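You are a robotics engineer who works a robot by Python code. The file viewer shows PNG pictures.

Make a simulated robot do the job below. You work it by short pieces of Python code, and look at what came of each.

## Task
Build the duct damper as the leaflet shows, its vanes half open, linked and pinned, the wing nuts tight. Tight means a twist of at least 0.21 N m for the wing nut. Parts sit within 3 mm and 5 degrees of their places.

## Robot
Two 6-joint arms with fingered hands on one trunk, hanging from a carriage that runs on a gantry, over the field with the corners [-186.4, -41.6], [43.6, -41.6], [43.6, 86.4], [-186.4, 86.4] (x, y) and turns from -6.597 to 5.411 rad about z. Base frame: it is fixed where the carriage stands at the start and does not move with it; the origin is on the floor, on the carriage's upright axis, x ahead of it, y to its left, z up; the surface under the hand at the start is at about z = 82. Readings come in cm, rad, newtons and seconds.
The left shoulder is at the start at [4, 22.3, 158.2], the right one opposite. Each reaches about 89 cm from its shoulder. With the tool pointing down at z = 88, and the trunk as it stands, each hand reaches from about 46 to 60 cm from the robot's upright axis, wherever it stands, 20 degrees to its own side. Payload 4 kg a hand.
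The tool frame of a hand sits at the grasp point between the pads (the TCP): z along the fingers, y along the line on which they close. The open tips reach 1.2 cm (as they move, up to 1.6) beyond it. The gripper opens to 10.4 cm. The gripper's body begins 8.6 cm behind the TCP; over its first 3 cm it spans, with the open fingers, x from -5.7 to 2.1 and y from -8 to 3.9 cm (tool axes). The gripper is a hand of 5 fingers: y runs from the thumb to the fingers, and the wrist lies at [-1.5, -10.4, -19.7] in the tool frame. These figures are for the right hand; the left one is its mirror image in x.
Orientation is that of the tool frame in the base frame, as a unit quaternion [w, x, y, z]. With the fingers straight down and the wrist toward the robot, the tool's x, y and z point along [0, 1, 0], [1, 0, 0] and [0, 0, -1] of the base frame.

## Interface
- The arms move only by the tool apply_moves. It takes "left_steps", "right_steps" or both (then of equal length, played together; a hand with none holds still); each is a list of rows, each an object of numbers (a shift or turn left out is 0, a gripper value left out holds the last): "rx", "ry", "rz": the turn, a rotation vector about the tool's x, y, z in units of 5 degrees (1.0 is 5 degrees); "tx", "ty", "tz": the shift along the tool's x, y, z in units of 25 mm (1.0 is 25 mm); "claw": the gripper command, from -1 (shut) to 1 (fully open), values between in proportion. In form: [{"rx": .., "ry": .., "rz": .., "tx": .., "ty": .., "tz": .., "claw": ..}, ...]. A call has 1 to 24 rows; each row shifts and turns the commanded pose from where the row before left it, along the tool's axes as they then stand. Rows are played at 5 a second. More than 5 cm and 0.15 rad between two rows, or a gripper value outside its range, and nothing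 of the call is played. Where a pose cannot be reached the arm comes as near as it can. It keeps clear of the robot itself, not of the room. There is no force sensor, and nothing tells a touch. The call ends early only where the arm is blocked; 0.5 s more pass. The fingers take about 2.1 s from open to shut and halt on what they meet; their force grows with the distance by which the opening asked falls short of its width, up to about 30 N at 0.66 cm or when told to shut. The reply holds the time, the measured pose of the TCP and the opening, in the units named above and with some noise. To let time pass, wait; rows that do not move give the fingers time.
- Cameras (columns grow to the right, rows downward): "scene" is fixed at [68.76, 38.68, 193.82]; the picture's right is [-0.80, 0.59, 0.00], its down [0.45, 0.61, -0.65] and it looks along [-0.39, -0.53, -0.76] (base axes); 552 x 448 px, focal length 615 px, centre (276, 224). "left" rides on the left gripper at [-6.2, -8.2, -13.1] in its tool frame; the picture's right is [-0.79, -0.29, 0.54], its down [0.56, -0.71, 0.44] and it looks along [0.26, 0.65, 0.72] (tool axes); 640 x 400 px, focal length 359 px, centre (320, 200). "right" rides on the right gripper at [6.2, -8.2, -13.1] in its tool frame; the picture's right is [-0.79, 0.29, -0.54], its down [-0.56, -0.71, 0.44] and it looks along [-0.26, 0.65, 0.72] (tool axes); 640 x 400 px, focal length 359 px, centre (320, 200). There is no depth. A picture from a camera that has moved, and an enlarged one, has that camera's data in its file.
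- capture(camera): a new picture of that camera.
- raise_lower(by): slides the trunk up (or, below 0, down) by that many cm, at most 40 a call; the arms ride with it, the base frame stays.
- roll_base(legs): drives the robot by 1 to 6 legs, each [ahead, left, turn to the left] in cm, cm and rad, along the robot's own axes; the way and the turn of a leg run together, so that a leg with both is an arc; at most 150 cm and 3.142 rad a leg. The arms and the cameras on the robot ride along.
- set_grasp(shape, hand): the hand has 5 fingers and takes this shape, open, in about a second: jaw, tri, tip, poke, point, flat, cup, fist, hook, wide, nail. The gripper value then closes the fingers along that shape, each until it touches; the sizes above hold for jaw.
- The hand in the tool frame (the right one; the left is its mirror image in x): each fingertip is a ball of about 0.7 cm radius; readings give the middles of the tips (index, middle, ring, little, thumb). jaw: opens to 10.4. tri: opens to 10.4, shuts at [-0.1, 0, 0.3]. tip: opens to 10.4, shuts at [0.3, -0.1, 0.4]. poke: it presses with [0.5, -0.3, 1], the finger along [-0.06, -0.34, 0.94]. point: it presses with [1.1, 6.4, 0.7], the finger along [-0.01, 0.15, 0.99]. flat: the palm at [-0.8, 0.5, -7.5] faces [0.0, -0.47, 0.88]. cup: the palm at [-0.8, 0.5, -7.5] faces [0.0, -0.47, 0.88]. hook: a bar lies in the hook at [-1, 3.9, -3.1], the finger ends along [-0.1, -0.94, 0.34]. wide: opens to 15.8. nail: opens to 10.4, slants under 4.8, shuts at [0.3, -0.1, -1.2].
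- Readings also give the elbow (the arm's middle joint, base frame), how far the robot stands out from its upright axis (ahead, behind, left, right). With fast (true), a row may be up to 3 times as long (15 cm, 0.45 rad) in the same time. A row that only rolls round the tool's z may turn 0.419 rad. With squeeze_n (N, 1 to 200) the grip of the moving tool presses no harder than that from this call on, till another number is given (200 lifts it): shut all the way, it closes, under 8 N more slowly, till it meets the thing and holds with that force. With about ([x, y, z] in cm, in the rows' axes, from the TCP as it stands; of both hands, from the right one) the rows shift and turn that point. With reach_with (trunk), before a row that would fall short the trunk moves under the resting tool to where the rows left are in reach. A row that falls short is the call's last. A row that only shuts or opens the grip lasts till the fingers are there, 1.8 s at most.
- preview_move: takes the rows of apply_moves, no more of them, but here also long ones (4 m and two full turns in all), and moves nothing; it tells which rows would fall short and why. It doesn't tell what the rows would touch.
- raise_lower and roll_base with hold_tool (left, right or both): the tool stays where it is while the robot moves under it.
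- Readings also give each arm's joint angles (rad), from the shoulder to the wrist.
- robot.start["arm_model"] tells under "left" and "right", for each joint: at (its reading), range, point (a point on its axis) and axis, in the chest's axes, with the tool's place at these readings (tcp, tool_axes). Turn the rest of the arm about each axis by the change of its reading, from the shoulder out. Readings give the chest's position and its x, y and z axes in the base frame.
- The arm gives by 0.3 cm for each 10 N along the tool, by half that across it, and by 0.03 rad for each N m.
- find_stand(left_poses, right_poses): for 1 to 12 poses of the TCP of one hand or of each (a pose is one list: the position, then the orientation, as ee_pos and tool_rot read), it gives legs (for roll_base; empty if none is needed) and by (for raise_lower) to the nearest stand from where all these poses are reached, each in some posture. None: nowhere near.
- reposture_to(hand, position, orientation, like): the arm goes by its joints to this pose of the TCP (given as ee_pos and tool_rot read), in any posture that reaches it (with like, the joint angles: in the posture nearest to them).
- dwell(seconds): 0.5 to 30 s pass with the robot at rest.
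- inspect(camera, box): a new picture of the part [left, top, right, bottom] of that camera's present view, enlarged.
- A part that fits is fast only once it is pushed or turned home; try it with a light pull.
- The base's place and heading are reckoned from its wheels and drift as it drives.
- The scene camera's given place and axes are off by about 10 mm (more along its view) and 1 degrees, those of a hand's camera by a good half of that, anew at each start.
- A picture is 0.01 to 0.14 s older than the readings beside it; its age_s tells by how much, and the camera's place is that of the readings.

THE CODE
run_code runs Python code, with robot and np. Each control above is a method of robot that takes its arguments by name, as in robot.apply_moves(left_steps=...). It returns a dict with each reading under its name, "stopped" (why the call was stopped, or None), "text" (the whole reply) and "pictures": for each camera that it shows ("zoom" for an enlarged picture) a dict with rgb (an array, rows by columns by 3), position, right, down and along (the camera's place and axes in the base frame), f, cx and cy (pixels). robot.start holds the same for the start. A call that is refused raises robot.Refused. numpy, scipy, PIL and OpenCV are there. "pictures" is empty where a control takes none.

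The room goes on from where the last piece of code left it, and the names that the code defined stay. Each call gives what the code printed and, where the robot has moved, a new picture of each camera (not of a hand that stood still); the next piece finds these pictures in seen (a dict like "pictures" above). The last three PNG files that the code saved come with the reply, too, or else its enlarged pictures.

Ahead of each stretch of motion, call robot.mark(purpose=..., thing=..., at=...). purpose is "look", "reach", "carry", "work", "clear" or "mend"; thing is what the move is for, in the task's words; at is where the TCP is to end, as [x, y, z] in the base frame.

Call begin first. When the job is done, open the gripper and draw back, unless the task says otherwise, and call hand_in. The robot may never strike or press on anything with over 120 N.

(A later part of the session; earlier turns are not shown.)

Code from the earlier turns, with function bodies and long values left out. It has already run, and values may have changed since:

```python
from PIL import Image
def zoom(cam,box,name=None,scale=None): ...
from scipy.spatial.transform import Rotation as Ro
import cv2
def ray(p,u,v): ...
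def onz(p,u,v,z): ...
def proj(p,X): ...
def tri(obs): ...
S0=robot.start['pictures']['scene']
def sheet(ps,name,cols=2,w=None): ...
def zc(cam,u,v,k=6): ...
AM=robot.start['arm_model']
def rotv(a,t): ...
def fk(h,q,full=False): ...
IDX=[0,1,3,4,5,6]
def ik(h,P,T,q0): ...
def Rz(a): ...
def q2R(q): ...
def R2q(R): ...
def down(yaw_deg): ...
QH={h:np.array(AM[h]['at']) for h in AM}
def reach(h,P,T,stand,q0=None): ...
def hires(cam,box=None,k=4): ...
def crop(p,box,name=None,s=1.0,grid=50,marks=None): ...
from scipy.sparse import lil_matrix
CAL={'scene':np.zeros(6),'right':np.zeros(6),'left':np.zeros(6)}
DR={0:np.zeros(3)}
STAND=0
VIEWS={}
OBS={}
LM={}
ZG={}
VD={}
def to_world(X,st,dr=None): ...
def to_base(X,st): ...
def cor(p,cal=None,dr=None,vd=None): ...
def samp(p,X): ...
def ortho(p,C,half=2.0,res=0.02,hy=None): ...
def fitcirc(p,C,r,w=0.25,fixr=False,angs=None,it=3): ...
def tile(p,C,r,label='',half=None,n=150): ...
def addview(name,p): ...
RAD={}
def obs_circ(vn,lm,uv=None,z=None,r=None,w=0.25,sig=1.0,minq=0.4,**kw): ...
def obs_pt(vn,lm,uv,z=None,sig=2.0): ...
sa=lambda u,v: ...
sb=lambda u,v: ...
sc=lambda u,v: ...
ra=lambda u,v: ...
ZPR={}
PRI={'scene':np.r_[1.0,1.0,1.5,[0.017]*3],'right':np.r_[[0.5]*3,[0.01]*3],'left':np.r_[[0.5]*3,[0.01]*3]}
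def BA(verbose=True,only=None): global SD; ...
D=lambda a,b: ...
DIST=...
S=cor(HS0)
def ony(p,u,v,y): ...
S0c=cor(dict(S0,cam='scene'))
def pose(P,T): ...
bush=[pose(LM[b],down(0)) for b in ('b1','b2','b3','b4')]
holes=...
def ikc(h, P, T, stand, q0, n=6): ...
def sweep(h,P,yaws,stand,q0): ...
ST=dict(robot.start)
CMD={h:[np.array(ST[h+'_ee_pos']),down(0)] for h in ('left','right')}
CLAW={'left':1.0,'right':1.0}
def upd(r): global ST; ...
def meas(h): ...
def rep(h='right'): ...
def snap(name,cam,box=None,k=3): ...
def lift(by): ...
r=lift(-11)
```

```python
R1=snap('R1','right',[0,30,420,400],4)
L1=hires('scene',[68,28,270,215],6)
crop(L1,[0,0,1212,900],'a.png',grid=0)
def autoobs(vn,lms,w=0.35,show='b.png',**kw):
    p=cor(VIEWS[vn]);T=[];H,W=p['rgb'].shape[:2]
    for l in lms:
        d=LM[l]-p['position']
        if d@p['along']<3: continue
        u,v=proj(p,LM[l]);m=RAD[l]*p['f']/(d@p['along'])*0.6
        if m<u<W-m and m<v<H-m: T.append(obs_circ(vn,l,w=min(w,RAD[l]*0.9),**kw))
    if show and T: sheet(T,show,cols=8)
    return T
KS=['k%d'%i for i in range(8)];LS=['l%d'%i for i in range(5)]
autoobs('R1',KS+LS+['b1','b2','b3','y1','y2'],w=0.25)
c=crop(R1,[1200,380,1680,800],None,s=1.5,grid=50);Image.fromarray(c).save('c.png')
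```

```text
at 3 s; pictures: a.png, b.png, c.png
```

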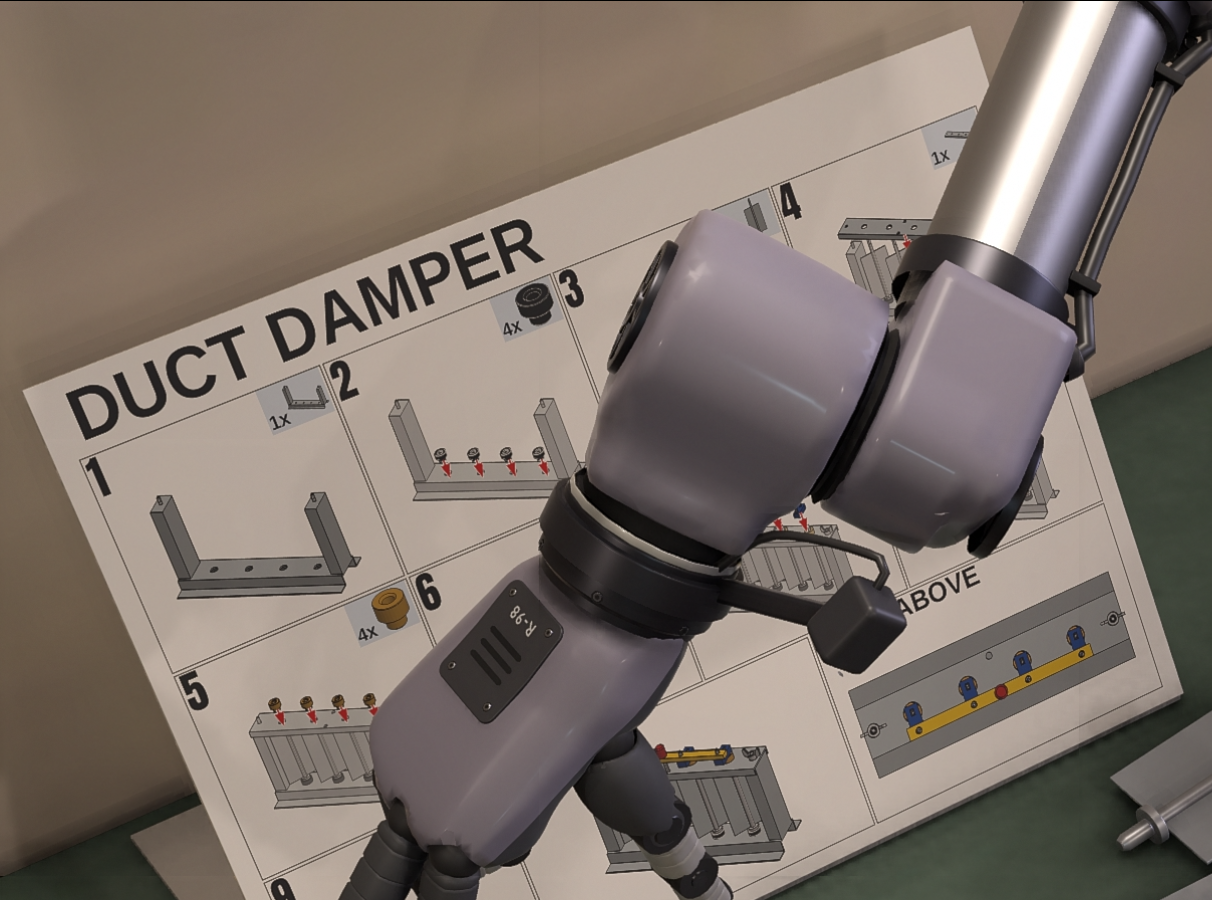

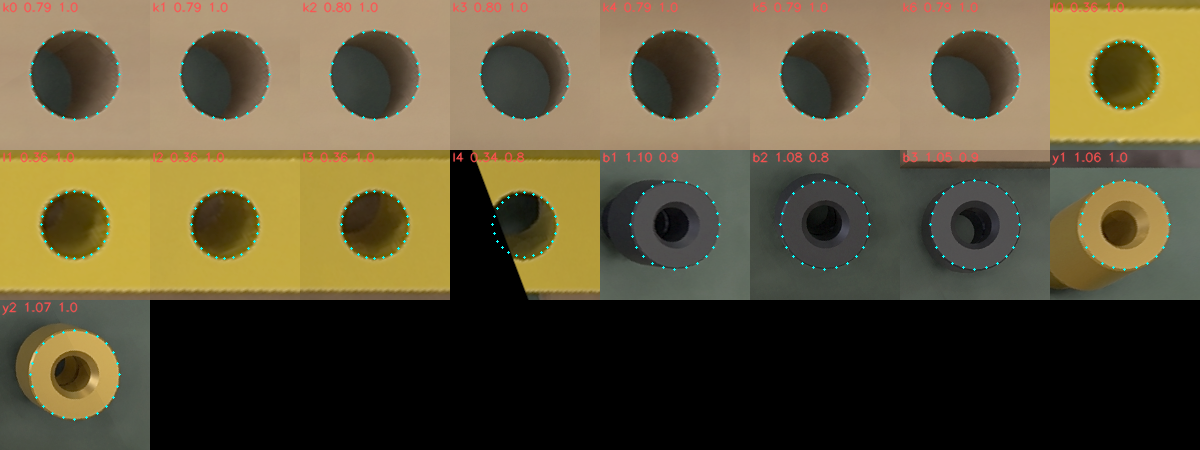

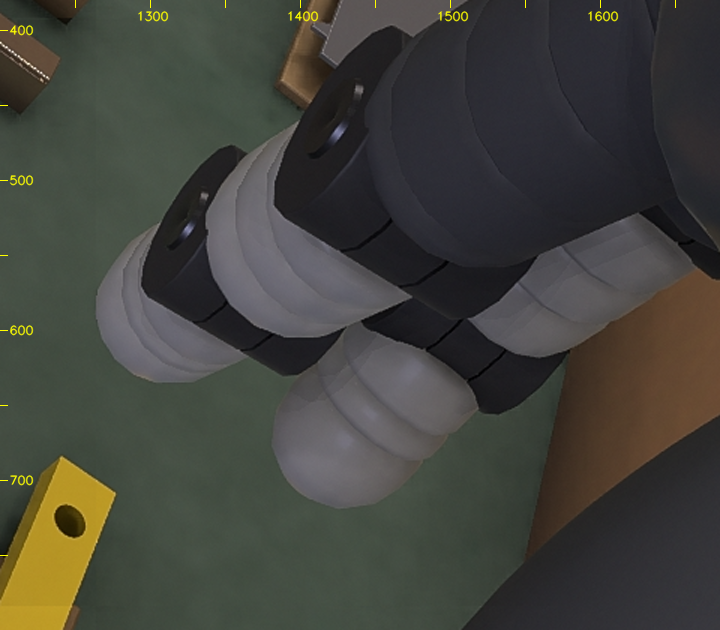

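```python
OBS.pop(('R1','l4'),None)
pc=cor(R1,vd=np.zeros(6))
for i in (0,1):
    X=R1['P']+R1['T']@R1['tips'][i];print(proj(pc,X),proj(R1,X),0.7*pc['f']/np.linalg.norm(X-pc['position']))
import inspect as I
src=I.getsource(BA) if False else None
# ---- motion helpers
from scipy.spatial.transform import RotationSpline,Slerp
from scipy.interpolate import PchipInterpolator,CubicSpline
def dense(P0,T0,wps,blend=2.0,n=400):
    Ps=[np.array(P0,float)]+[np.array(w[0],float) for w in wps];Ts=[T0]+[w[1] for w in wps]
    L=[max(np.linalg.norm(Ps[i+1]-Ps[i]),33*np.linalg.norm(Ro.from_matrix(Ts[i+1]@Ts[i].T).as_rotvec()),1e-4) for i in range(len(wps))]
    s=np.r_[0,np.cumsum(L)];u=np.linspace(0,s[-1],n)
    P=np.stack([np.interp(u,s,np.array(Ps)[:,k]) for k in range(3)],1)
    Q=Slerp(s,Ro.from_matrix(Ts))(np.clip(u,0,s[-1])).as_quat()
    for i in range(1,n):
        if Q[i]@Q[i-1]<0: Q[i]*=-1
    if len(wps)>1 and blend>0:
        m=min(blend,L[0]*0.9,L[-1]*0.9)/(s[-1]/n);m=int(max(m,1));k=np.hanning(2*m+3)[1:-1];k/=k.sum()
        def sm(A):
            B=np.r_[2*A[0]-A[m:0:-1],A,2*A[-1]-A[-2:-m-2:-1]]
            return np.stack([np.convolve(B[:,j],k,'valid') for j in range(A.shape[1])],1)
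        P=sm(P);Q=sm(Q)
    return P,Ro.from_quat(Q)
def plan(h,wps,v=4.0,w=0.14,blend=4.0,start=None,n=None,ease=True):
    P0,T0=start or CMD[h]
    P,Q=dense(P0,T0,wps,blend)
    ds=np.maximum(np.linalg.norm(np.diff(P,axis=0),axis=1)/v,(Q[1:]*Q[:-1].inv()).magnitude()/w);s=np.r_[0,np.cumsum(ds+1e-9)]
    N=n or int(np.ceil(s[-1]+(1.5 if ease and s[-1]>0.8 else 0)))
    N=max(N,1);st=np.ones(N)
    if ease and N>=3: st[0]=0.55;st[-1]=0.35;st[-2]=min(st[-2],0.75) if N>3 else st[-2]
    while st.max()/st.sum()*s[-1]>1.04 and n is None:
        N+=1;st=np.insert(st,1,1.0)
    u=np.cumsum(st)/st.sum()*s[-1];u[-1]=s[-1]
    PP=np.stack([np.interp(u,s,P[:,k]) for k in range(3)],1);TT=Slerp(s,Q)(np.clip(u,0,s[-1])).as_matrix()
    PP[-1]=wps[-1][0];TT[-1]=wps[-1][1]
    return list(zip(PP,TT))
def torows(start,poses,claws=None):
    P,T=start;rows=[]
    for i,(p,t) in enumerate(poses):
        d=T.T@(p-P)/2.5;r=np.degrees(Ro.from_matrix(T.T@t).as_rotvec())/5
        row=dict(tx=float(d[0]),ty=float(d[1]),tz=float(d[2]),rx=float(r[0]),ry=float(r[1]),rz=float(r[2]))
        if claws is not None and claws[i] is not None: row['claw']=float(np.clip(claws[i],-1,1))
        rows.append(row);P,T=p,t
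    return rows
def gap2claw(g): return g/10.4*2-1
def play(h,poses,claws=None,**kw):
    for i in range(0,len(poses),24):
        ps=poses[i:i+24];cl=None if claws is None else claws[i:i+24]
        r=upd(robot.apply_moves(**{h+'_steps':torows(CMD[h],ps,cl)},**kw))
        if r.get('stopped'):
            print(r['text'][:600]);CMD[h]=list(meas(h));raise RuntimeError('stopped')
        CMD[h]=[np.array(ps[-1][0]),np.array(ps[-1][1])]
        if cl is not None and any(c is not None for c in cl): CLAW[h]=[c for c in cl if c is not None][-1]
    return r
def preview(h,poses):
    k=max(1,int(np.ceil(len(poses)/24)));ps=poses[::-1][::k][::-1]
    return robot.preview_move(**{h+'_steps':torows(CMD[h],ps)})['text']
# ---- clearance model (world frame)
BOX={'postR':([26.1,-35.9,84],[28.4,-31.35,98.55]),'postL':([-4.8,-35.9,84],[-2.5,-31.35,98.55]),
 'studR':([26.95,-33.95,98],[27.6,-33.3,100.3]),'studL':([-3.9,-33.95,98],[-3.25,-33.3,100.3]),
 'rail':([-4.8,-36.5,82],[28.7,-30.7,84.35]),'table':([-34,-83,78],[120,-18.5,82.1]),'wall':([-200,-100,0],[200,-83.7,250]),
 'pinblock':([-29,-31.5,82],[-25.5,-28,87])}
for i in range(9): BOX['leaf%d'%i]=([-3.6,-82,82],[38.9,-62.5-i*1.65,82+(i+1)*3.2])
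def handballs(h,tips,gapopen=0):
    sx=1 if h=='right' else -1;B=[]
    def cap(a,b,r,n,nm):
        for s in np.linspace(0,1,n): B.append((np.array(a)*(1-s)+np.array(b)*s,r,nm))
    m=np.array([sx,1,1.]);tips=np.array(tips)
    for i,x in enumerate([1.0,-1.1,-3.1,-4.9]):
        kn=np.array([x,1.6,-8.8])*m;t=tips[i]
        if t[2]>-2.6: pip=np.array([x*sx*0.9,2.4+0.5*t[1],-4.4]);dip=t*0.55+pip*0.45+[0,0.5,0]
        else: pip=np.array([x*sx*0.95,3.0,-4.3]);dip=np.array([t[0],0.6,-3.0])
        cap(kn,pip,1.0,4,'f%d'%i);cap(pip,dip,0.9,3,'f%d'%i);cap(dip,t,0.72,3,'tip%d'%i)
    t=tips[4];mid=np.array([0.3*sx,-2.7+0.5*t[1],-4.6]);dip=t*0.5+mid*0.5+[0,-0.4,0]
    cap(np.array([0.3,-4.5,-9.5])*m,mid,1.35,4,'thumb');cap(mid,dip,1.0,3,'thumb');cap(dip,t,0.75,3,'tip4')
    for x in (0.2,-1.8,-3.8): cap(np.array([x,0.6,-9.8])*m,np.array([x*0.6-0.6,-5.2,-13.5])*m,2.2,4,'palm')
    ax=np.array([0,-0.6018,-0.7986]);w=np.array([-1.5*sx,-10.4,-19.7])
    cap(w-ax*3.0,w+ax*6.5,4.9,4,'wrist')
    B.append((np.array([6.2*sx,-8.2,-13.1])+np.array([0.26*sx,-0.65,-0.72])*1.5,2.5,'cam'))
    return B
def stand_now():
    x,y,hd=ST['robot x, y, heading'];c=ST['chest position'];A=np.array(ST['chest axes']);return (c[0],c[1],np.arctan2(A[0][1],A[0][0]),c[2])
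def clearance(h,P,T,q=None,stand=None,tips=None,skip=(),st=None):
    tips=ST[h+'_fingertips'] if tips is None else tips
    B=[(P+T@c,r,n) for c,r,n in handballs(h,tips)]
    if q is not None:
        x,y,hd,z=stand;pts=fk(h,q,True)[2]@Rz(hd).T+[x,y,z]
        a5=(pts[5]-pts[4]);
        # joint-6 block sits on the forearm axis
        q0=np.array(q);m=AM[h];R=np.eye(3)
        for i in (0,1,3): R=R@rotv(m['axis'][i],q[i]-m['at'][i])
        ax=Rz(hd)@R@np.array(m['axis'][4]);e=pts[4]+ax*((pts[5]-pts[4])@ax)
        B.append((e,5.2,'j6'))
        for s in np.linspace(0,1,6): B.append((pts[3]*(1-s)+e*s,6.0-2.0*s,'fore'))
        for s in np.linspace(0,1,5): B.append((pts[3]*(1-s)+pts[1]*s,6.5,'upper'))
    C=to_world(np.array([b[0] for b in B]),STAND if st is None else st);Rr=np.array([b[1] for b in B]);out=[]
    for k,(lo,hi) in BOX.items():
        if k in skip: continue
        d=np.linalg.norm(np.maximum(np.maximum(np.array(lo)-C,C-np.array(hi)),0),axis=1)-Rr
        i=d.argmin();out.append((round(float(d[i]),1),k,B[i][2]))
    return sorted(out)
def check(h,poses,tips=None,stand=None,q0=None,skip=(),quiet=False,lim=3):
    stand=stand or stand_now();q=np.array(ST[h+'_joint angles']) if q0 is None else q0;worst={};emax=0;qs=[];dq=0
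    for i,(P,T) in enumerate(poses):
        qn,e,el=ikc(h,P,T,stand,q,n=1);dq=max(dq,np.abs(qn-q).max());q=qn;emax=max(emax,e);qs.append(q)
        for d,k,n in clearance(h,P,T,q,stand,tips,skip):
            if k not in worst or d<worst[k][0]: worst[k]=(d,k,n,i)
    rg=np.array(AM[h]['range'])[IDX];qs=np.array(qs);mar=np.minimum(qs[:,IDX]-rg[:,0],rg[:,1]-qs[:,IDX]).min(0)
    if not quiet: print('rows',len(poses),'ikerr %.2f'%emax,'maxdq %.2f'%dq,'qend',q,'min|q6| %.2f'%np.abs(qs[:,5]).min(),'margin %.2f(j%d)'%(mar.min(),IDX[mar.argmin()]+1),[w for w in sorted(worst.values()) if w[0]<lim][:5])
    return q
BA()
TRI3=[[0.75,2.2,0.4],[-1,2.2,0.4],[-2.58,-0.69,-5.5],[-4.15,-0.99,-6.28],[0,-2.3,0.3]]
ps=plan('right',[(LM['b2']+[0,0,7],down(75))]);check('right',ps,TRI3);print(preview('right',ps))
p2=plan('right',[(LM['b2']+[0,0,0],down(75))],start=ps[-1]);q=check('right',ps+p2,TRI3)
p3=plan('right',[(LM['b2']+[0,0,20],down(75)),(LM['h4']+[6,0,20],down(85)),(LM['h4']+[0,0,12],down(85)),(LM['h4']+[0,0,1],down(85))],start=p2[-1]);check('right',p3,TRI3,q0=q)
```

```text
[1315.64  574.8 ] [1329.55  589.67] 50.553308456553665
[1420.31  662.06] [1432.05  676.07] 48.82216615637087
rms 0.42 n 71
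worst [(('S0', 'y2'), np.float64(3.3)), (('S0', 'kc1'), np.float64(1.6)), (('S0', 'b3'), np.float64(1.2)), (('R0', 'kc1'), np.float64(1.1))]
scene [ 1.03  0.38 -0.31] [-0.07  0.   -0.4 ] sd [0.71 0.62 0.42] [0.22 0.29 0.36]
right [0.15 0.07 0.25] [-0.35  0.29  0.38] sd [0.43 0.44 0.38] [0.3  0.26 0.31]
left [0. 0. 0.] [0. 0. 0.] sd [0.5 0.5 0.5] [0.57 0.57 0.57]
rows 11 ikerr 0.00 maxdq 0.35 qend [-0.08  0.76  0.    1.44  1.43 -1.33 -1.54] min|q6| 0.52 margin 0.42(j1) []
every row is in reach
right fingertips at the last pose, as now bent (base frame): [[35.2, -39.4, 90.7], [37.2, -39.9, 90.6], [37.1, -46.7, 96.5], [38.5, -47.4, 97.2], [33.2, -51.1, 90.8]]
rows 15 ikerr 0.00 maxdq 0.35 qend [ 0.06  0.61  0.    1.11  1.31 -1.33 -1.77] min|q6| 0.52 margin 0.42(j1) [(0.8, 'table', 'tip0', 14)]
rows 19 ikerr 7.83 maxdq 1.08 qend [-1.04  0.71  0.    1.94  1.36 -0.78 -1.8 ] min|q6| 0.36 margin 0.00(j1) [(-0.1, 'rail', 'tip0', 18), (1.4, 'postL', 'palm', 17), (2.2, 'studL', 'palm', 16), (2.2, 'table', 'tip0', 18)]
at 3 s; pictures: scene
```

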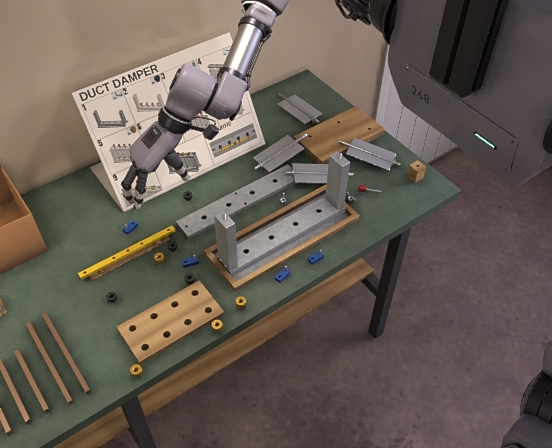

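```python
open('ba.py','w').write('''
from scipy.optimize._numdiff import approx_derivative,group_columns
VSIG=np.r_[[0.06]*3,[0.0012]*3]
def BA(verbose=True,only=None):
    global SD
    obs=[(k,v) for k,v in OBS.items() if only is None or k[0] in only]
    lms=sorted({k[1] for k,v in obs});vs=sorted({k[0] for k,v in obs})
    hv=[v for v in vs if VIEWS[v]['cam']!='scene'];sts=sorted({VIEWS[v]['st'] for v in hv}-{0});gs=sorted({ZG[l] for l in lms if l in ZG})
    ix={};x0=[]
    def add(k,v): ix[k]=slice(len(x0),len(x0)+len(v));x0.extend(v)
    for c in CAL: add(('c',c),CAL[c])
    for v in hv: add(('v',v),VD.get(v,np.zeros(6)))
    for s in sts: add(('s',s),DR[s])
    for l in lms: add(('l',l),LM[l])
    for g in gs: add(('g',g),[np.mean([LM[l][2] for l in lms if ZG.get(l)==g])])
    x0=np.array(x0,float)
    byv={v:[(k[1],o) for k,o in obs if k[0]==v] for v in vs}
    dist=[d for d in DIST if d[0] in lms and d[1] in lms]
    def f(x,deps=None):
        out=[]
        def put(r,*ks):
            out.append(np.atleast_1d(r))
            if deps is not None: deps.append((len(out[-1]),ks))
        for v in vs:
            p=VIEWS[v];hand=p['cam']!='scene';st=p['st']
            ks=[('c',p['cam'])]+([('v',v)] if hand else [])+([('s',st)] if hand and st else [])
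            pc=cor(p,x[ix['c',p['cam']]],x[ix['s',st]] if hand and st else None,x[ix['v',v]] if hand else None)
            X=np.array([x[ix['l',l]] for l,o in byv[v]]);O=np.array([o for l,o in byv[v]])
            E=(proj(pc,X)-O[:,:2])/O[:,2:3]
            for (l,o),e in zip(byv[v],E): put(e,*ks,('l',l))
        for (v,Xb,u,w_,sg) in TIPOBS:
            p=VIEWS[v];pc=cor(p,x[ix['c',p['cam']]],np.zeros(3),np.zeros(6))
            put((proj(pc,Xb)-[u,w_])/sg,('c',p['cam']))
        for c in CAL: put(x[ix['c',c]]/PRI[c],('c',c))
        for v in hv: put(x[ix['v',v]]/VSIG/VIEWS[v].get('vs',1),('v',v))
        for s in sts: put(x[ix['s',s]]/[2,2,0.03],('s',s))
        for l in lms:
            if l in ZG: put((x[ix['l',l]][2]-x[ix['g',ZG[l]]][0])/0.01,('l',l),('g',ZG[l]))
            zp=ZPR.get(l,(x0[ix['l',l]][2],10.0));put((x[ix['l',l]][2]-zp[0])/zp[1],('l',l))
        for a,b,d,s in dist: put((np.linalg.norm(x[ix['l',a]]-x[ix['l',b]])-d)/s,('l',a),('l',b))
        return np.concatenate(out)
    deps=[];r0=f(x0,deps);Sp=lil_matrix((len(r0),len(x0)),dtype=int);i=0
    for n,ks in deps:
        for k in ks: Sp[i:i+n,ix[k]]=1
        i+=n
    Sp=Sp.tocsr();G=group_columns(Sp);x=x0.copy();nobs=2*len(obs)
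    for it in range(12):
        r=f(x);J=approx_derivative(f,x,method='2-point',abs_step=1e-6,f0=r,sparsity=(Sp,G)).toarray()
        w=np.ones(len(r))
        if it>=3: w[:nobs]=1/np.sqrt(1+(r[:nobs]/2.5)**2)
        Jw=J*w[:,None];Hh=Jw.T@Jw;dx=-np.linalg.solve(Hh+1e-9*np.eye(len(x)),Jw.T@(r*w));x+=dx
        if it>4 and np.abs(dx).max()<1e-3: break
    sd=np.sqrt(np.diag(np.linalg.inv(Hh)));r=f(x)
    for c in CAL: CAL[c]=x[ix['c',c]].copy()
    for v in hv: VD[v]=x[ix['v',v]].copy()
    for s in sts: DR[s]=x[ix['s',s]].copy()
    SD={}
    for l in lms: LM[l]=x[ix['l',l]].copy();SD[l]=sd[ix['l',l]]
    if verbose:
        k=[(v,l) for v in vs for l,o in byv[v]];e=np.linalg.norm(r[:nobs].reshape(-1,2),axis=1)
        print('rms',np.sqrt((r[:nobs]**2).mean()).round(2),'n',len(obs),'worst',[(*k[i],float(e[i].round(1))) for i in np.argsort(-e)[:4]],'tips',r[nobs:nobs+2*len(TIPOBS)].round(1))
        for c in CAL:
            if any(VIEWS[v]['cam']==c for v in vs): print(c,CAL[c][:3],np.degrees(CAL[c][3:]),'sd',sd[ix['c',c]][:3],np.degrees(sd[ix['c',c]][3:]))
        for s in sts[-2:]: print('stand',s,DR[s][:2],np.degrees(DR[s][2]).round(2),'sd',sd[ix['s',s]][:2])
        for v in [v for v in VIEWS if v in hv][-3:]: print('  vd',v,VD[v][:3],np.degrees(VD[v][3:]))
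''')
exec(open('ba.py').read())
TIPOBS=[('R1',R1['P']+R1['T']@R1['tips'][1],1431,669.5,7)]
BA()
ps=plan('right',[(LM['b2']+[0,0,7],down(75))])
cl=list(np.linspace(1,gap2claw(3.8),len(ps)+1)[1:]);cl=[gap2claw(3.8)]*len(ps)
robot.mark(purpose='reach',thing='black bush',at=[34.9,-45.3,83.6])
r=play('right',ps,cl);rep();print(ST['right_fingertips'],ST['chest position'])
```

```text
rms 0.42 n 71 worst [('S0', 'y2', 3.2), ('S0', 'kc1', 1.5), ('S0', 'b3', 1.2), ('R0', 'kc1', 1.1)] tips [-0.1 -0. ]
scene [ 1.1   0.47 -0.43] [-0.09  0.01 -0.46] sd [0.68 0.58 0.31] [0.22 0.29 0.35]
right [-0.06 -0.01  0.24] [-0.26  0.31  0.38] sd [0.15 0.15 0.39] [0.31 0.27 0.3 ]
  vd R0 [-0.03 -0.    0.01] [ 0.01  0.01 -0.02]
  vd R1 [ 0.03 -0.   -0.01] [-0.01 -0.02  0.01]
right t 5.4 P [ 34.93 -45.08  91.03] dP [0.13 0.04 0.02] dR [-0.13 -0.1   0.3 ] gap 3.79 q [-0.08  0.75  0.    1.44  1.42 -1.33 -1.54]
[[0.77, 2.69, 0.37], [-1.06, 2.57, 0.42], [-2.58, -0.69, -5.5], [-4.15, -0.99, -6.28], [-0.03, -2.75, 0.36]] [0.03, -0.02, 147.14]
at 5 s; pictures: scene, right
```

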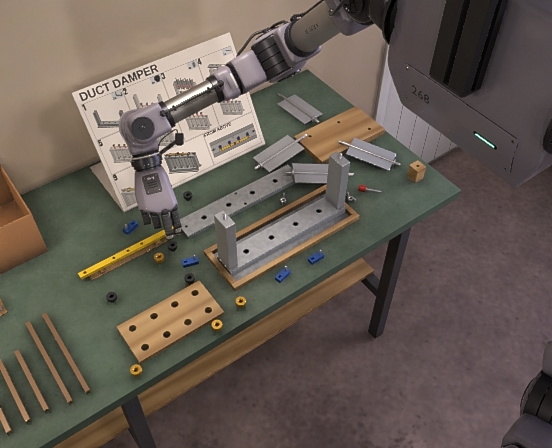

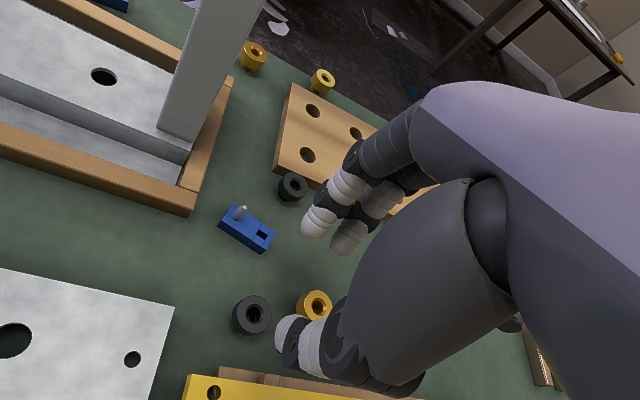

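```python
R2=snap('R2','right',[0,20,420,400],4)
S2=hires('scene',[130,170,215,260],6)
autoobs('R2',['k3','k7','l4','b2','b3','y3','y4','h1','t0'],w=0.4)
def drawballs(pc,im,C,r=0.7,col=(0,255,255),off=(0,0),s=1):
    for X in np.atleast_2d(C):
        u,v=proj(pc,X);d=X-pc['position'];R=r*pc['f']/np.linalg.norm(d)
        # exact outline
        a=d/np.linalg.norm(d);e1=np.cross(a,[0.3,0.2,1]);e1/=np.linalg.norm(e1);e2=np.cross(a,e1)
        for t in np.linspace(0,2*np.pi,28,endpoint=False):
            uu,vv=proj(pc,X+r*(np.cos(t)*e1+np.sin(t)*e2));cv2.circle(im,(int((uu-off[0])*s),int((vv-off[1])*s)),1,col,-1)
pc=cor(R2,vd=np.zeros(6));im=R2['rgb'].copy();tw=R2['P']+R2['tips']@R2['T'].T
drawballs(pc,im,tw[[0,1,4]]);print(proj(pc,tw[[0,1,4]]))
crop(dict(rgb=im),[1000,700,1550,1450],'a.png',s=1.2)
im=S2['rgb'].copy();drawballs(cor(S2),im,tw[[0,1,4]]);crop(dict(rgb=im),[0,150,450,500],'c.png',s=2);print(proj(cor(S2),tw[[0,1,4]]))
```

```text
[[1285.54  831.93]
 [1394.43  916.9 ]
 [1199.22 1282.63]]
[[269.5  383.88]
 [219.78 396.33]
 [209.64 284.75]]
at 5 s; pictures: b.png, a.png, c.png
```

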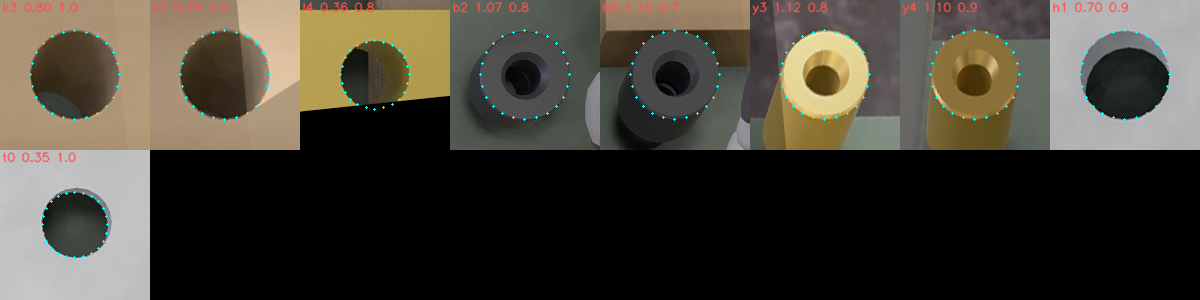

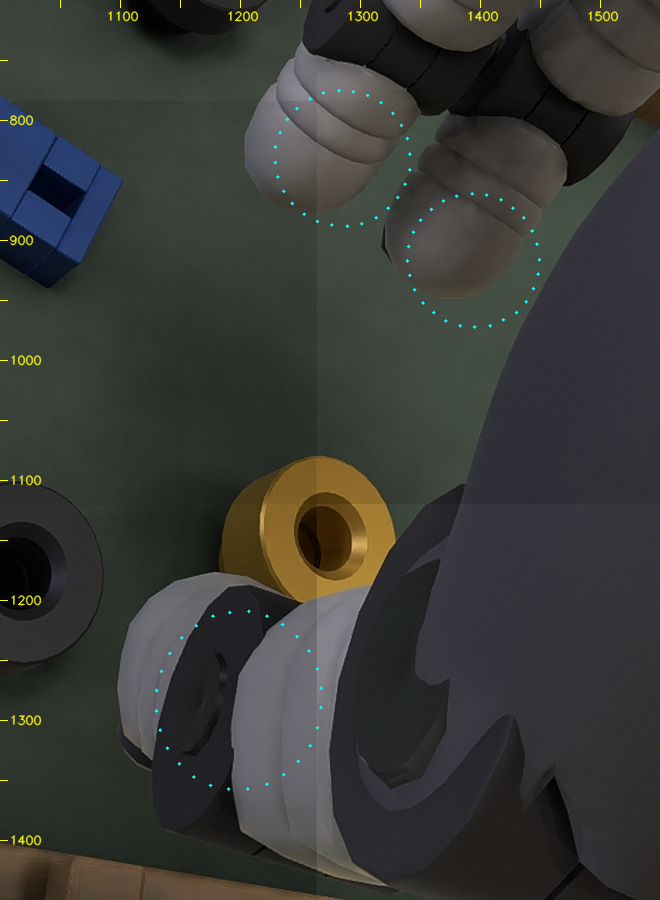

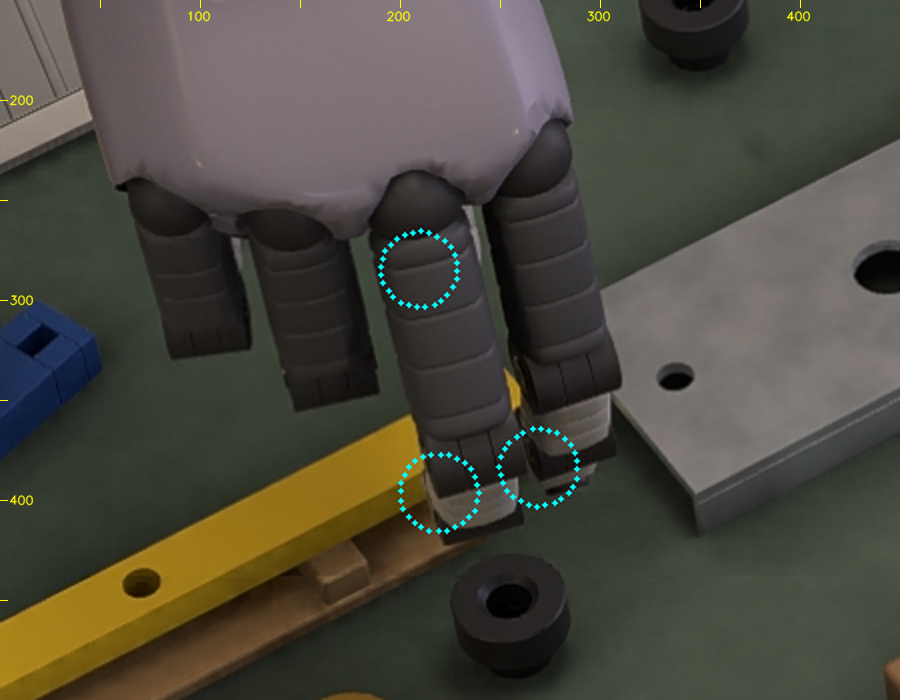

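```python
OBS.pop(('R2','t0'),None);OBS.pop(('R2','l4'),None)
TIPOBS=[];BA()
pc=cor(R2,vd=np.zeros(6));print('pred',proj(pc,tw[[0,1,4]]),'R1',proj(cor(R1,vd=np.zeros(6)),R1['P']+R1['tips'][:2]@R1['T'].T))
TIPOBS=[('R1',R1['P']+R1['T']@R1['tips'][1],1431,669.5,7),('R2',tw[0],1261,819,7),('R2',tw[1],1377,894,7)]
BA()
for l in ('b2','h1','h3','k3'): print(l,LM[l],SD[l])
pc=cor(R2,vd=np.zeros(6));im=R2['rgb'].copy()
drawballs(pc,im,tw[[0,1,4]]);a=crop(dict(rgb=im),[1000,700,1550,1450],None,s=1.0)
im=S2['rgb'].copy();drawballs(cor(S2),im,tw[[0,1,4]]);b=crop(dict(rgb=im),[130,230,380,500],None,s=2.5);sheet([a,b],'a.png')
```

```text
rms 0.48 n 78 worst [('S0', 'y2', 3.0), ('R2', 'b3', 2.6), ('S0', 'b3', 1.9), ('S0', 'kc1', 1.6)] tips []
scene [ 1.38  0.71 -0.46] [-0.03 -0.09 -0.28] sd [0.62 0.47 0.32] [0.17 0.26 0.32]
right [ 0.05 -0.2   0.23] [-0.5   0.17  0.41] sd [0.21 0.19 0.25] [0.25 0.23 0.29]
  vd R0 [-0.   -0.    0.03] [ 0.01 -0.01 -0.01]
  vd R1 [ 0.01  0.   -0.01] [-0.01 -0.03  0.02]
  vd R2 [-0.   -0.   -0.02] [-0.04  0.01 -0.02]
pred [[1279.87  841.11]
 [1388.91  925.57]
 [1191.89 1294.01]] R1 [[1321.39  590.25]
 [1425.68  676.48]]
rms 0.5 n 78 worst [('R2', 'b3', 2.8), ('S0', 'b3', 2.7), ('S0', 'y2', 2.5), ('S0', 'kc1', 1.5)] tips [-1.5 -1.   1.7  0.8  0.9  2.3]
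scene [ 1.19  0.7  -0.26] [-0.02 -0.07 -0.27] sd [0.59 0.45 0.2 ] [0.17 0.25 0.3 ]
right [0.14 0.07 0.31] [-0.3   0.17  0.52] sd [0.08 0.1  0.12] [0.24 0.22 0.27]
  vd R0 [ 0.02 -0.01  0.03] [ 0.   -0.02 -0.02]
  vd R1 [0.07 0.01 0.  ] [-0.01 -0.04  0.02]
  vd R2 [-0.09 -0.01 -0.03] [-0.05  0.03 -0.01]
b2 [ 34.85 -45.22  84.02] [0.07 0.06 0.11]
h1 [ 22.43 -33.5   84.29] [0.11 0.12 0.12]
h3 [  8.43 -33.45  84.29] [0.11 0.21 0.12]
k3 [ 37.43 -31.22  83.3 ] [0.11 0.07 0.11]
at 5 s; pictures: a.png
```

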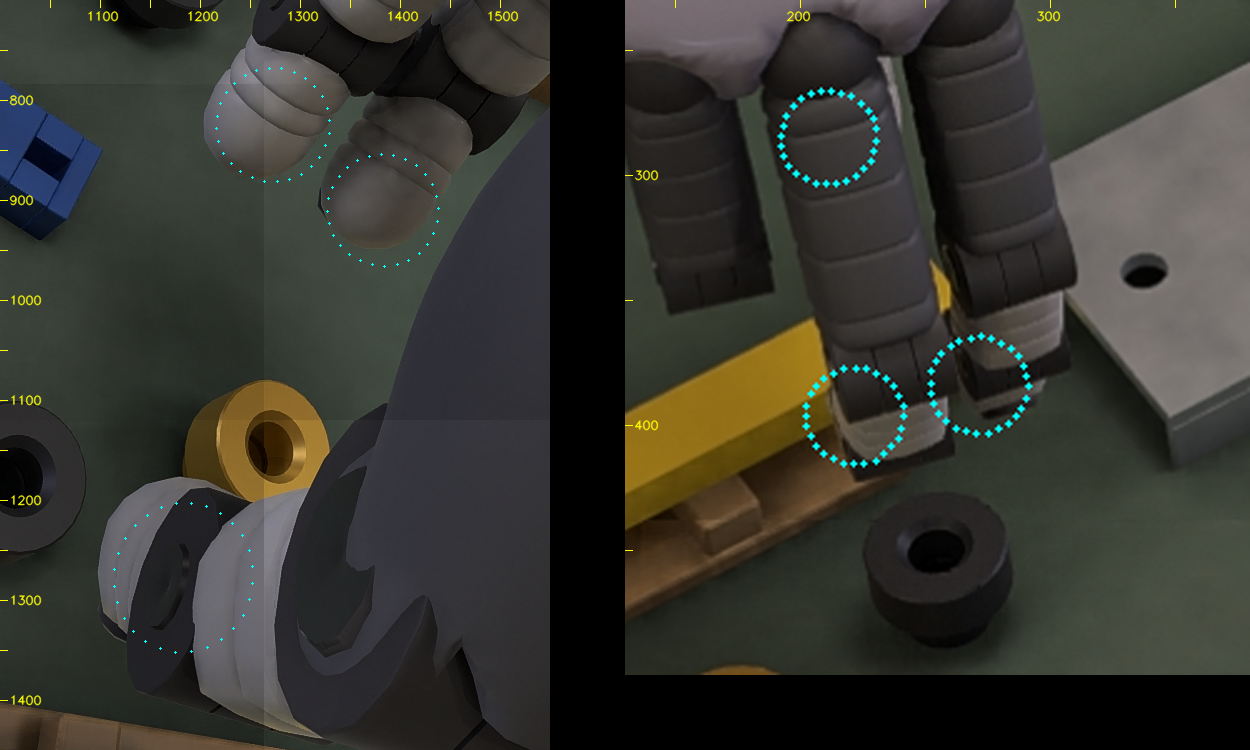

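```python
def drawc(pc,im,C,r,col=(0,255,255),off=(0,0),s=1,n=48,ax=None):
    A=np.linspace(0,2*np.pi,n,endpoint=False);X=np.array(C)+r*np.c_[np.cos(A),np.sin(A),0*A]@(np.eye(3) if ax is None else ax.T)
    for u,v in proj(pc,X): cv2.circle(im,(int(round((u-off[0])*s-.5)),int(round((v-off[1])*s-.5))),1,col,-1)
def around(pc,C,half=2.0,n=400,gam=0.6):
    u,v=proj(pc,C);m=half*pc['f']/((C-pc['position'])@pc['along']);s=n/(2*m);off=(u-m,v-m)
    M=np.array([[s,0,-off[0]*s+0.5*s-0.5],[0,s,-off[1]*s+0.5*s-0.5]])
    im=cv2.warpAffine(pc['rgb'],M,(n,n),flags=cv2.INTER_CUBIC);im=np.clip(255*(im/255.)**gam,0,255).astype(np.uint8)
    return im,off,s
T=[]
for vn,l in [('R2','b2'),('R2','b3'),('R2','y4'),('S0','b2'),('R1','b1'),('R1','y1')]:
    pc=cor(VIEWS[vn]);C=LM[l];im,off,s=around(pc,C-[0,0,.8])
    drawc(pc,im,C,1.1,off=off,s=s);drawc(pc,im,C-[0,0,1.0],1.1,(255,0,0),off,s);drawc(pc,im,C-[0,0,1.9],0.65,(0,255,0),off,s);T.append(im)
sheet(T,'a.png',cols=3)
```

```text
at 5 s; pictures: a.png
```

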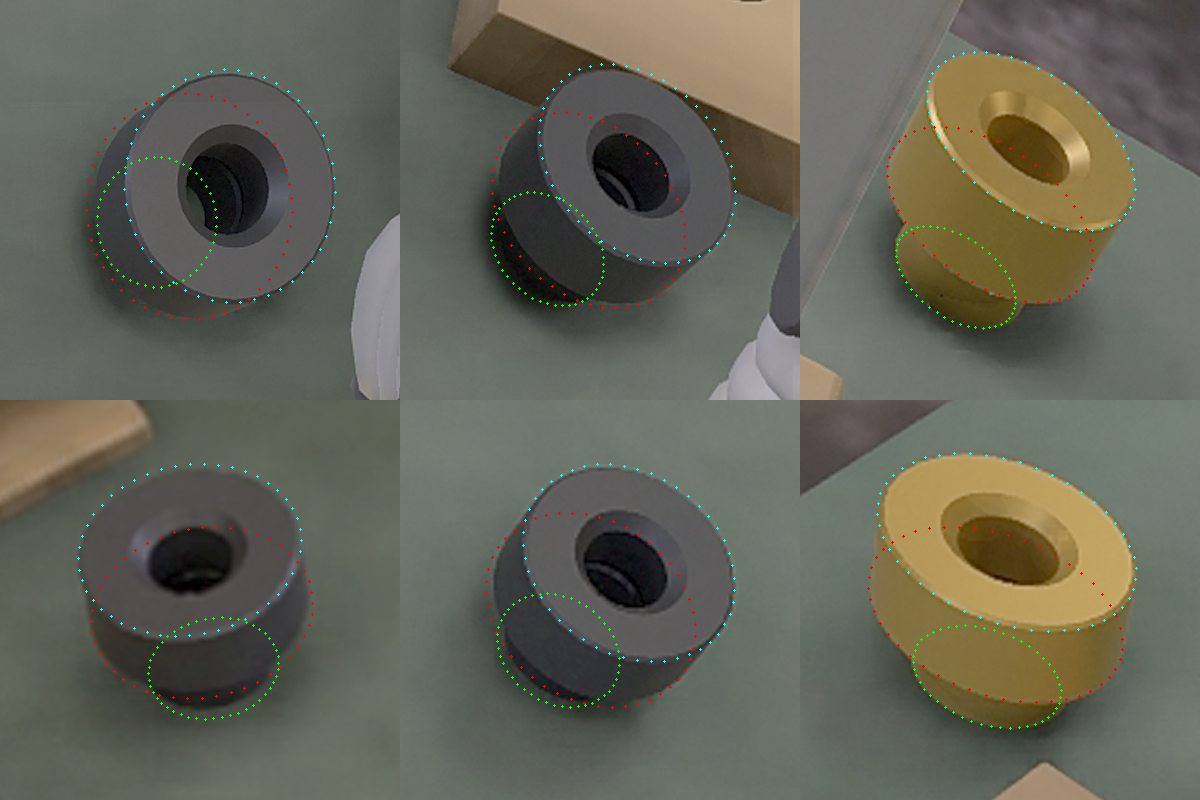

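```python
T_=down(75);G=LM['b2']-0.1*T_[:,1]+[0,0,0.02]
ps=plan('right',[(G,T_)],v=2.5);r=play('right',ps,[gap2claw(3.2)]*len(ps));rep();print(ST['right_fingertips'])
R3=snap('R3','right',[0,60,400,400],3)
autoobs('R3',['k3','b2','b3','h1','t0'],w=0.3,show='b.png')
pc=cor(R3,vd=np.zeros(6));im,off,s=around(pc,G,3.5,700);tw=R3['P']+R3['tips']@R3['T'].T
drawballs(pc,im,tw[[0,1,4]],off=off,s=s);drawc(pc,im,LM['b2'],1.1,(255,0,0),off,s);Image.fromarray(im).save('a.png')
```

```text
right t 6.8 P [ 34.72 -45.14  84.07] dP [-0.11  0.18  0.03] dR [-0.13 -0.1   0.18] gap 3.17 q [ 0.06  0.61  0.    1.12  1.31 -1.33 -1.77]
[[0.82, 2.35, 0.4], [-0.98, 2.25, 0.38], [-2.58, -0.69, -5.5], [-4.18, -1.02, -6.12], [-0.01, -2.42, 0.32]]
at 7 s; pictures: scene, right, b.png, a.png
```

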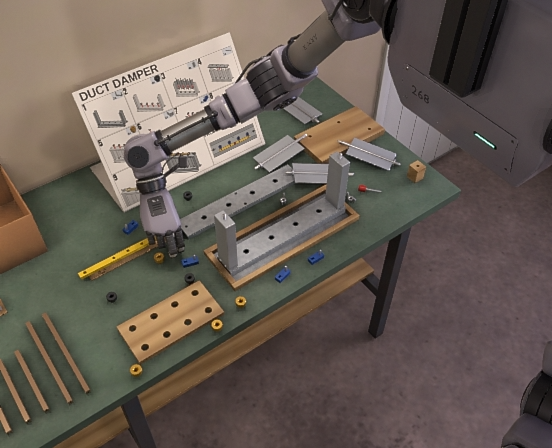

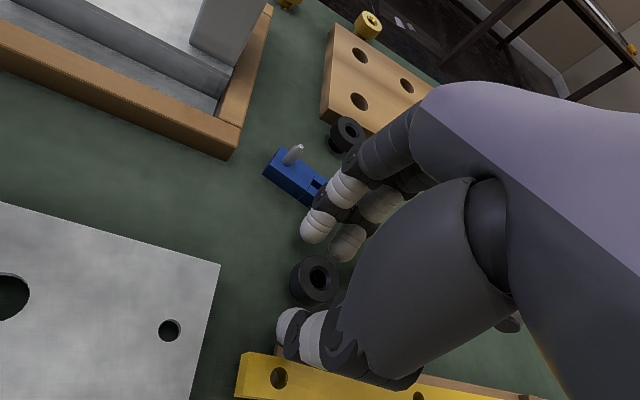

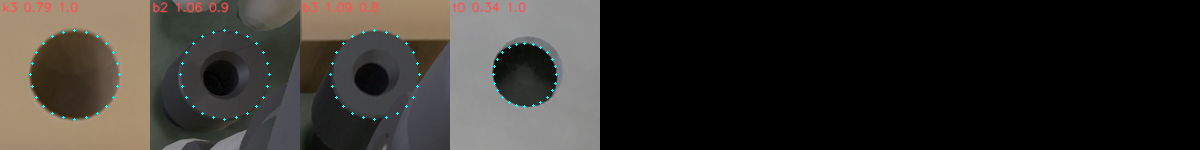

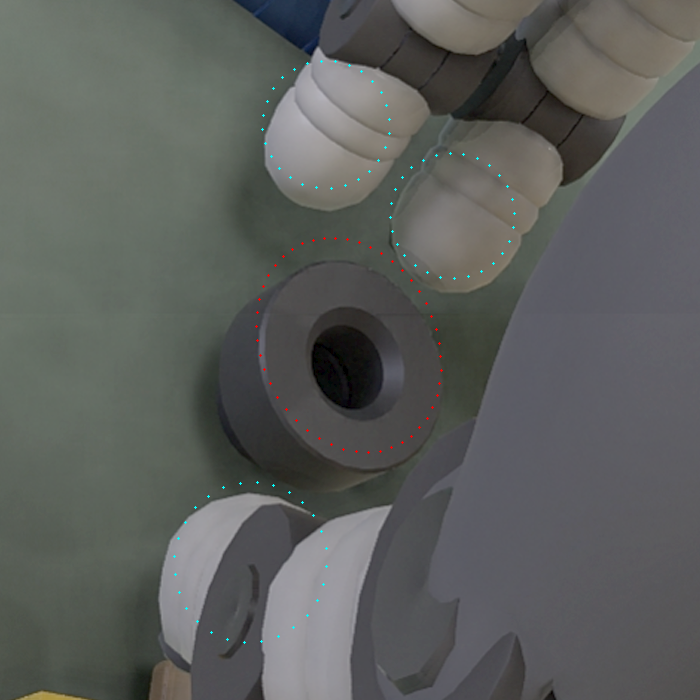

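```python
for n in ('R0','R1','R2','R3'):
    p=VIEWS[n];print(n,np.round(p['T'].T@(p['position']-p['P']),3),np.round(p['T'].T@p['along']*1000,1),np.round(p['T'].T@p['right']*1000,1),p['position'])
p=seen['right'];P,T=meas('right');print('seen',T.T@(p['position']-P),p['position'],p.get('age_s'))
for i in range(5):
    p=robot.capture(camera='right')['pictures']['right'];print(T.T@(p['position']-P),np.round(T.T@p['along']*1000,1),p['age_s'])
for i in range(3):
    p=robot.inspect(camera='right',box=[0,0,320,200])['pictures']['zoom'];print(T.T@(p['position']-P),np.round(T.T@p['along']*1000,1),p['age_s'])
```

```text
R0 [  6.21  -8.28 -13.18] [-255.7  646.3  719. ] [-789.7  289.4 -541. ] [ 27.52 -37.94 127.51]
R1 [  6.03  -8.25 -13.27] [-256.9  644.8  720. ] [-789.7  289.5 -541. ] [ 27.55 -37.96 116.63]
R2 [  6.29  -7.99 -13.19] [-256.7  646.8  718.3] [-789.4  288.5 -541.9] [ 26.79 -51.18 104.22]
R3 [  6.06  -8.24 -13.19] [-255.3  646.2  719.3] [-790.   289.6 -540.5] [ 26.73 -51.53  97.26]
seen [  6.06  -8.24 -13.19] [ 26.73 -51.53  97.26] 0.048
[  6.06  -8.24 -13.19] [-255.3  646.2  719.3] 0.048
[  6.06  -8.24 -13.19] [-255.3  646.2  719.3] 0.048
[  6.06  -8.24 -13.19] [-255.3  646.2  719.3] 0.048
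[  6.06  -8.24 -13.19] [-255.3  646.2  719.3] 0.048
[  6.06  -8.24 -13.19] [-255.3  646.2  719.3] 0.048
[  6.06  -8.24 -13.19] [-255.3  646.2  719.3] 0.048
[  6.06  -8.24 -13.19] [-255.3  646.2  719.3] 0.048
[  6.06  -8.24 -13.19] [-255.3  646.2  719.3] 0.048
at 7 s; pictures: 132_zoom.png, 133_zoom.png, 134_zoom.png
```

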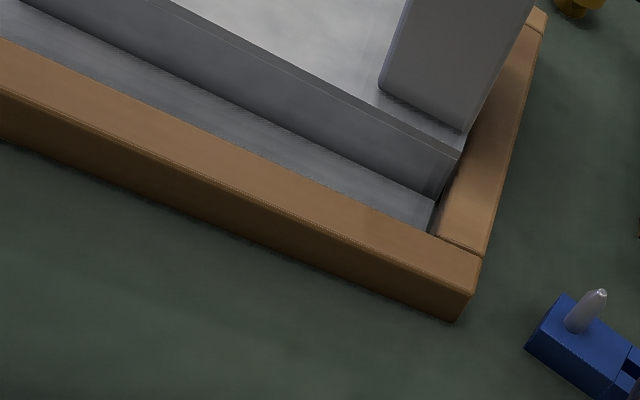

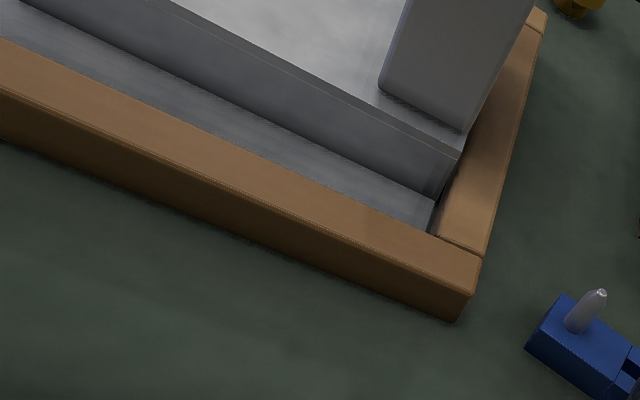

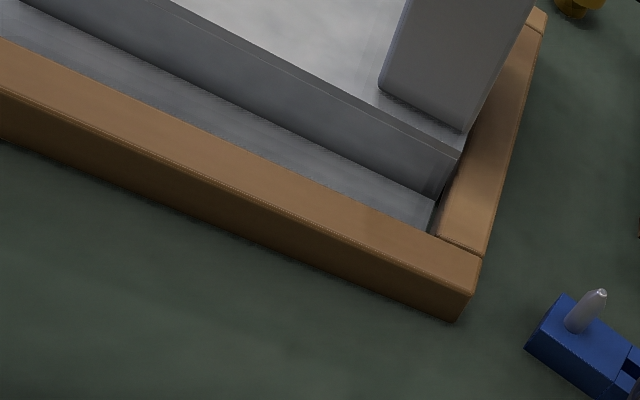

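```python
def camR(p):
    R=np.c_[p['right'],p['down'],p['along']];U,_,Vt=np.linalg.svd(R);return U@Vt
MR=Ro.from_matrix([VIEWS[n]['T'].T@camR(VIEWS[n]) for n in ('R0','R1','R2','R3')]).mean().as_matrix()
Mx=np.diag([-1,1,1.])
MOUNT={'right':(np.array([6.18,-8.22,-13.14]),MR),'left':(np.array([-6.18,-8.22,-13.14]),Mx@MR@Mx)}
def toolof(p,h):
    T=camR(p)@MOUNT[h][1].T;return p['position']-T@MOUNT[h][0],T
def tool(h='right'): return toolof(robot.capture(camera=h)['pictures'][h],h)
def snap(name,cam,box=None,k=3):
    p=hires(cam,box,k)
    if cam!='scene': p['P'],p['T']=toolof(p,cam);p['tips']=np.array(ST[cam+'_fingertips'])
    return addview(name,p)
def rep(h='right',r=None):
    P,T=tool(h);print(h,'t',ST['clock'],'P',P,'dP',P-CMD[h][0],'dR',np.degrees(Ro.from_matrix(T@CMD[h][1].T).as_rotvec()),'gap',ST[h+'_finger_gap'],'q',np.array(ST[h+'_joint angles']))
for n in ('R0','R1','R2','R3'):
    p=VIEWS[n];p['P'],p['T']=toolof(p,'right');print(n,p['P'])
rep()
OBS.pop(('R3','t0'),None)
tp=lambda p,i:p['P']+p['T']@p['tips'][i]
TIPOBS=[('R1',tp(R1,1),1431,669.5,5),('R2',tp(R2,0),1261,819,5),('R2',tp(R2,1),1377,894,5)]
VSIG=np.r_[[0.025]*3,[0.0006]*3]
BA()
print('b2 in tool',R3['T'].T@(LM['b2']-R3['P']),LM['b2'],LM['h1'],LM['h3'])
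pc=cor(R3,vd=np.zeros(6));im,off,s=around(pc,G,3.5,500);tw=R3['P']+R3['tips']@R3['T'].T
drawballs(pc,im,tw[[0,1,4]],off=off,s=s);drawc(pc,im,LM['b2'],1.1,(255,0,0),off,s);Image.fromarray(im).save('a.png')
```

```text
R0 [ 35.76 -44.13 114.39]
R1 [ 35.76 -44.17 103.5 ]
R2 [ 34.89 -44.82  91.09]
R3 [ 34.82 -45.19  84.12]
right t 6.8 P [ 34.82 -45.19  84.12] dP [-0.01  0.13  0.08] dR [-0.11 -0.06  0.21] gap 3.17 q [ 0.06  0.61  0.    1.12  1.31 -1.33 -1.77]
rms 0.55 n 81 worst [('S0', 'y2', 2.9), ('R3', 'b3', 2.5), ('S0', 'b3', 2.1), ('R2', 'b2', 1.8)] tips [-0.5  1.9  2.  -0.1  0.8  1.7]
scene [ 0.58  0.77 -0.57] [-0.07  0.21  0.11] sd [0.56 0.42 0.18] [0.17 0.24 0.29]
right [ 0.13 -0.25  0.3 ] [-0.71  0.36  0.81] sd [0.07 0.09 0.08] [0.22 0.19 0.26]
  vd R1 [0.03 0.01 0.  ] [ 0.   -0.02  0.01]
  vd R2 [-0.01 -0.06 -0.04] [-0.03  0.   -0.  ]
  vd R3 [-0.02  0.06  0.02] [0. 0. 0.]
b2 in tool [-0.07  0.06  0.04] [ 34.9  -45.15  84.07] [ 22.55 -33.31  84.36] [  8.55 -33.14  84.36]
at 7 s; pictures: a.png
```

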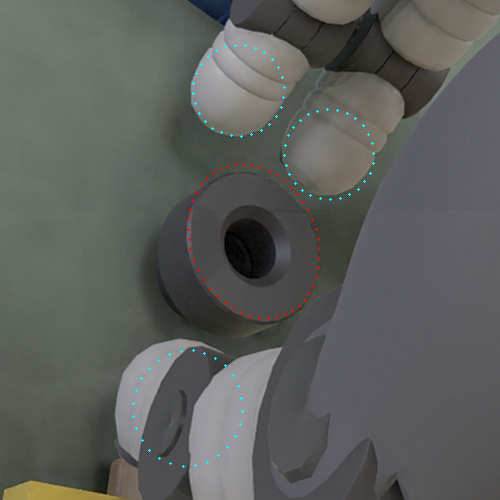

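```python
def avgT(Ts): return Ro.from_matrix(np.array(Ts)).mean().as_matrix()
def setpose(p,P,T):
    m,R=MOUNT[p['cam']];p['P'],p['T']=P,T;Rc=T@R
    p.update(position=P+T@m,right=Rc[:,0],down=Rc[:,1],along=Rc[:,2]);return p
def fuse(p,h):
    P1,T1=toolof(p,h);P2,T2=meas(h);return (P1+P2)/2,avgT([T1,T2])
def tool(h='right'): return fuse(robot.capture(camera=h)['pictures'][h],h)
def snap(name,cam,box=None,k=3):
    p=hires(cam,box,k)
    if cam!='scene': setpose(p,*fuse(p,cam));p['tips']=np.array(ST[cam+'_fingertips']);p['cmd']=[CMD[cam][0].copy(),CMD[cam][1].copy()]
    return addview(name,p)
for n,Pr in [('R0',[35.82,-44.17,114.35]),('R1',[35.82,-44.01,103.38]),('R2',[34.93,-45.08,91.03]),('R3',[34.72,-45.14,84.07])]:
    p=VIEWS[n];setpose(p,(p['P']+Pr)/2,p['T']);VD[n]=np.zeros(6)
TIPOBS=[('R1',tp(R1,1),1431,669.5,5),('R2',tp(R2,0),1261,819,5),('R2',tp(R2,1),1377,894,5)]
VSIG=np.r_[[0.05]*3,[0.001]*3]
BA()
def vtool(p):
    v=VD.get(p['name'],np.zeros(6));Q=Ro.from_rotvec(v[3:]).as_matrix();return to_world(p['P']+v[:3],p['st']),Rz(DR[p['st']][2])@Q@p['T']
P,T=vtool(R3);print('b2 in tool',T.T@(LM['b2']-P),LM['b2'],LM['h1'],LM['h3'])
def grip(h,claw,sq=None,n=1):
    kw={} if sq is None else dict(squeeze_n=sq)
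    r=upd(robot.apply_moves(**{h+'_steps':[dict(claw=float(claw))]*n},**kw));CLAW[h]=claw;return r
r=grip('right',-1,8);rep();print(ST['right_fingertips'])
R4=snap('R4','right',[230,180,400,380],4);pc=cor(R4);im,off,s=around(pc,G,3.0,600);drawc(pc,im,LM['b2'],1.1,(255,0,0),off,s);Image.fromarray(im).save('a.png')
```

```text
rms 0.52 n 81 worst [('S0', 'y2', 2.8), ('S0', 'b3', 2.3), ('R3', 'b3', 1.9), ('R2', 'b3', 1.9)] tips [-0.7  1.2  1.3 -1.   0.2  1. ]
scene [ 0.8   0.82 -0.42] [-0.04  0.07 -0.14] sd [0.57 0.44 0.19] [0.17 0.25 0.3 ]
right [ 0.24 -0.11  0.42] [-0.49  0.15  0.66] sd [0.07 0.09 0.1 ] [0.23 0.21 0.26]
  vd R1 [ 0.04 -0.02  0.01] [-0.02 -0.03  0.02]
  vd R2 [-0.05 -0.01 -0.03] [-0.03  0.01 -0.01]
  vd R3 [0.   0.01 0.01] [-0.    0.   -0.01]
b2 in tool [-0.22  0.03  0.14] [ 34.99 -45.19  83.96] [ 22.58 -33.41  84.25] [  8.58 -33.32  84.25]
right t 8.1 P [ 34.78 -45.2   84.04] dP [-0.05  0.12  0.  ] dR [-0.15 -0.07  0.18] gap 1.51 q [ 0.06  0.61  0.    1.11  1.31 -1.33 -1.77]
[[0.63, 1.15, 0.39], [-0.96, 1.43, 0.42], [-2.59, -0.69, -5.64], [-4.26, -0.85, -6.38], [-0.06, -1.64, 0.3]]
at 8 s; pictures: scene, right, a.png
```

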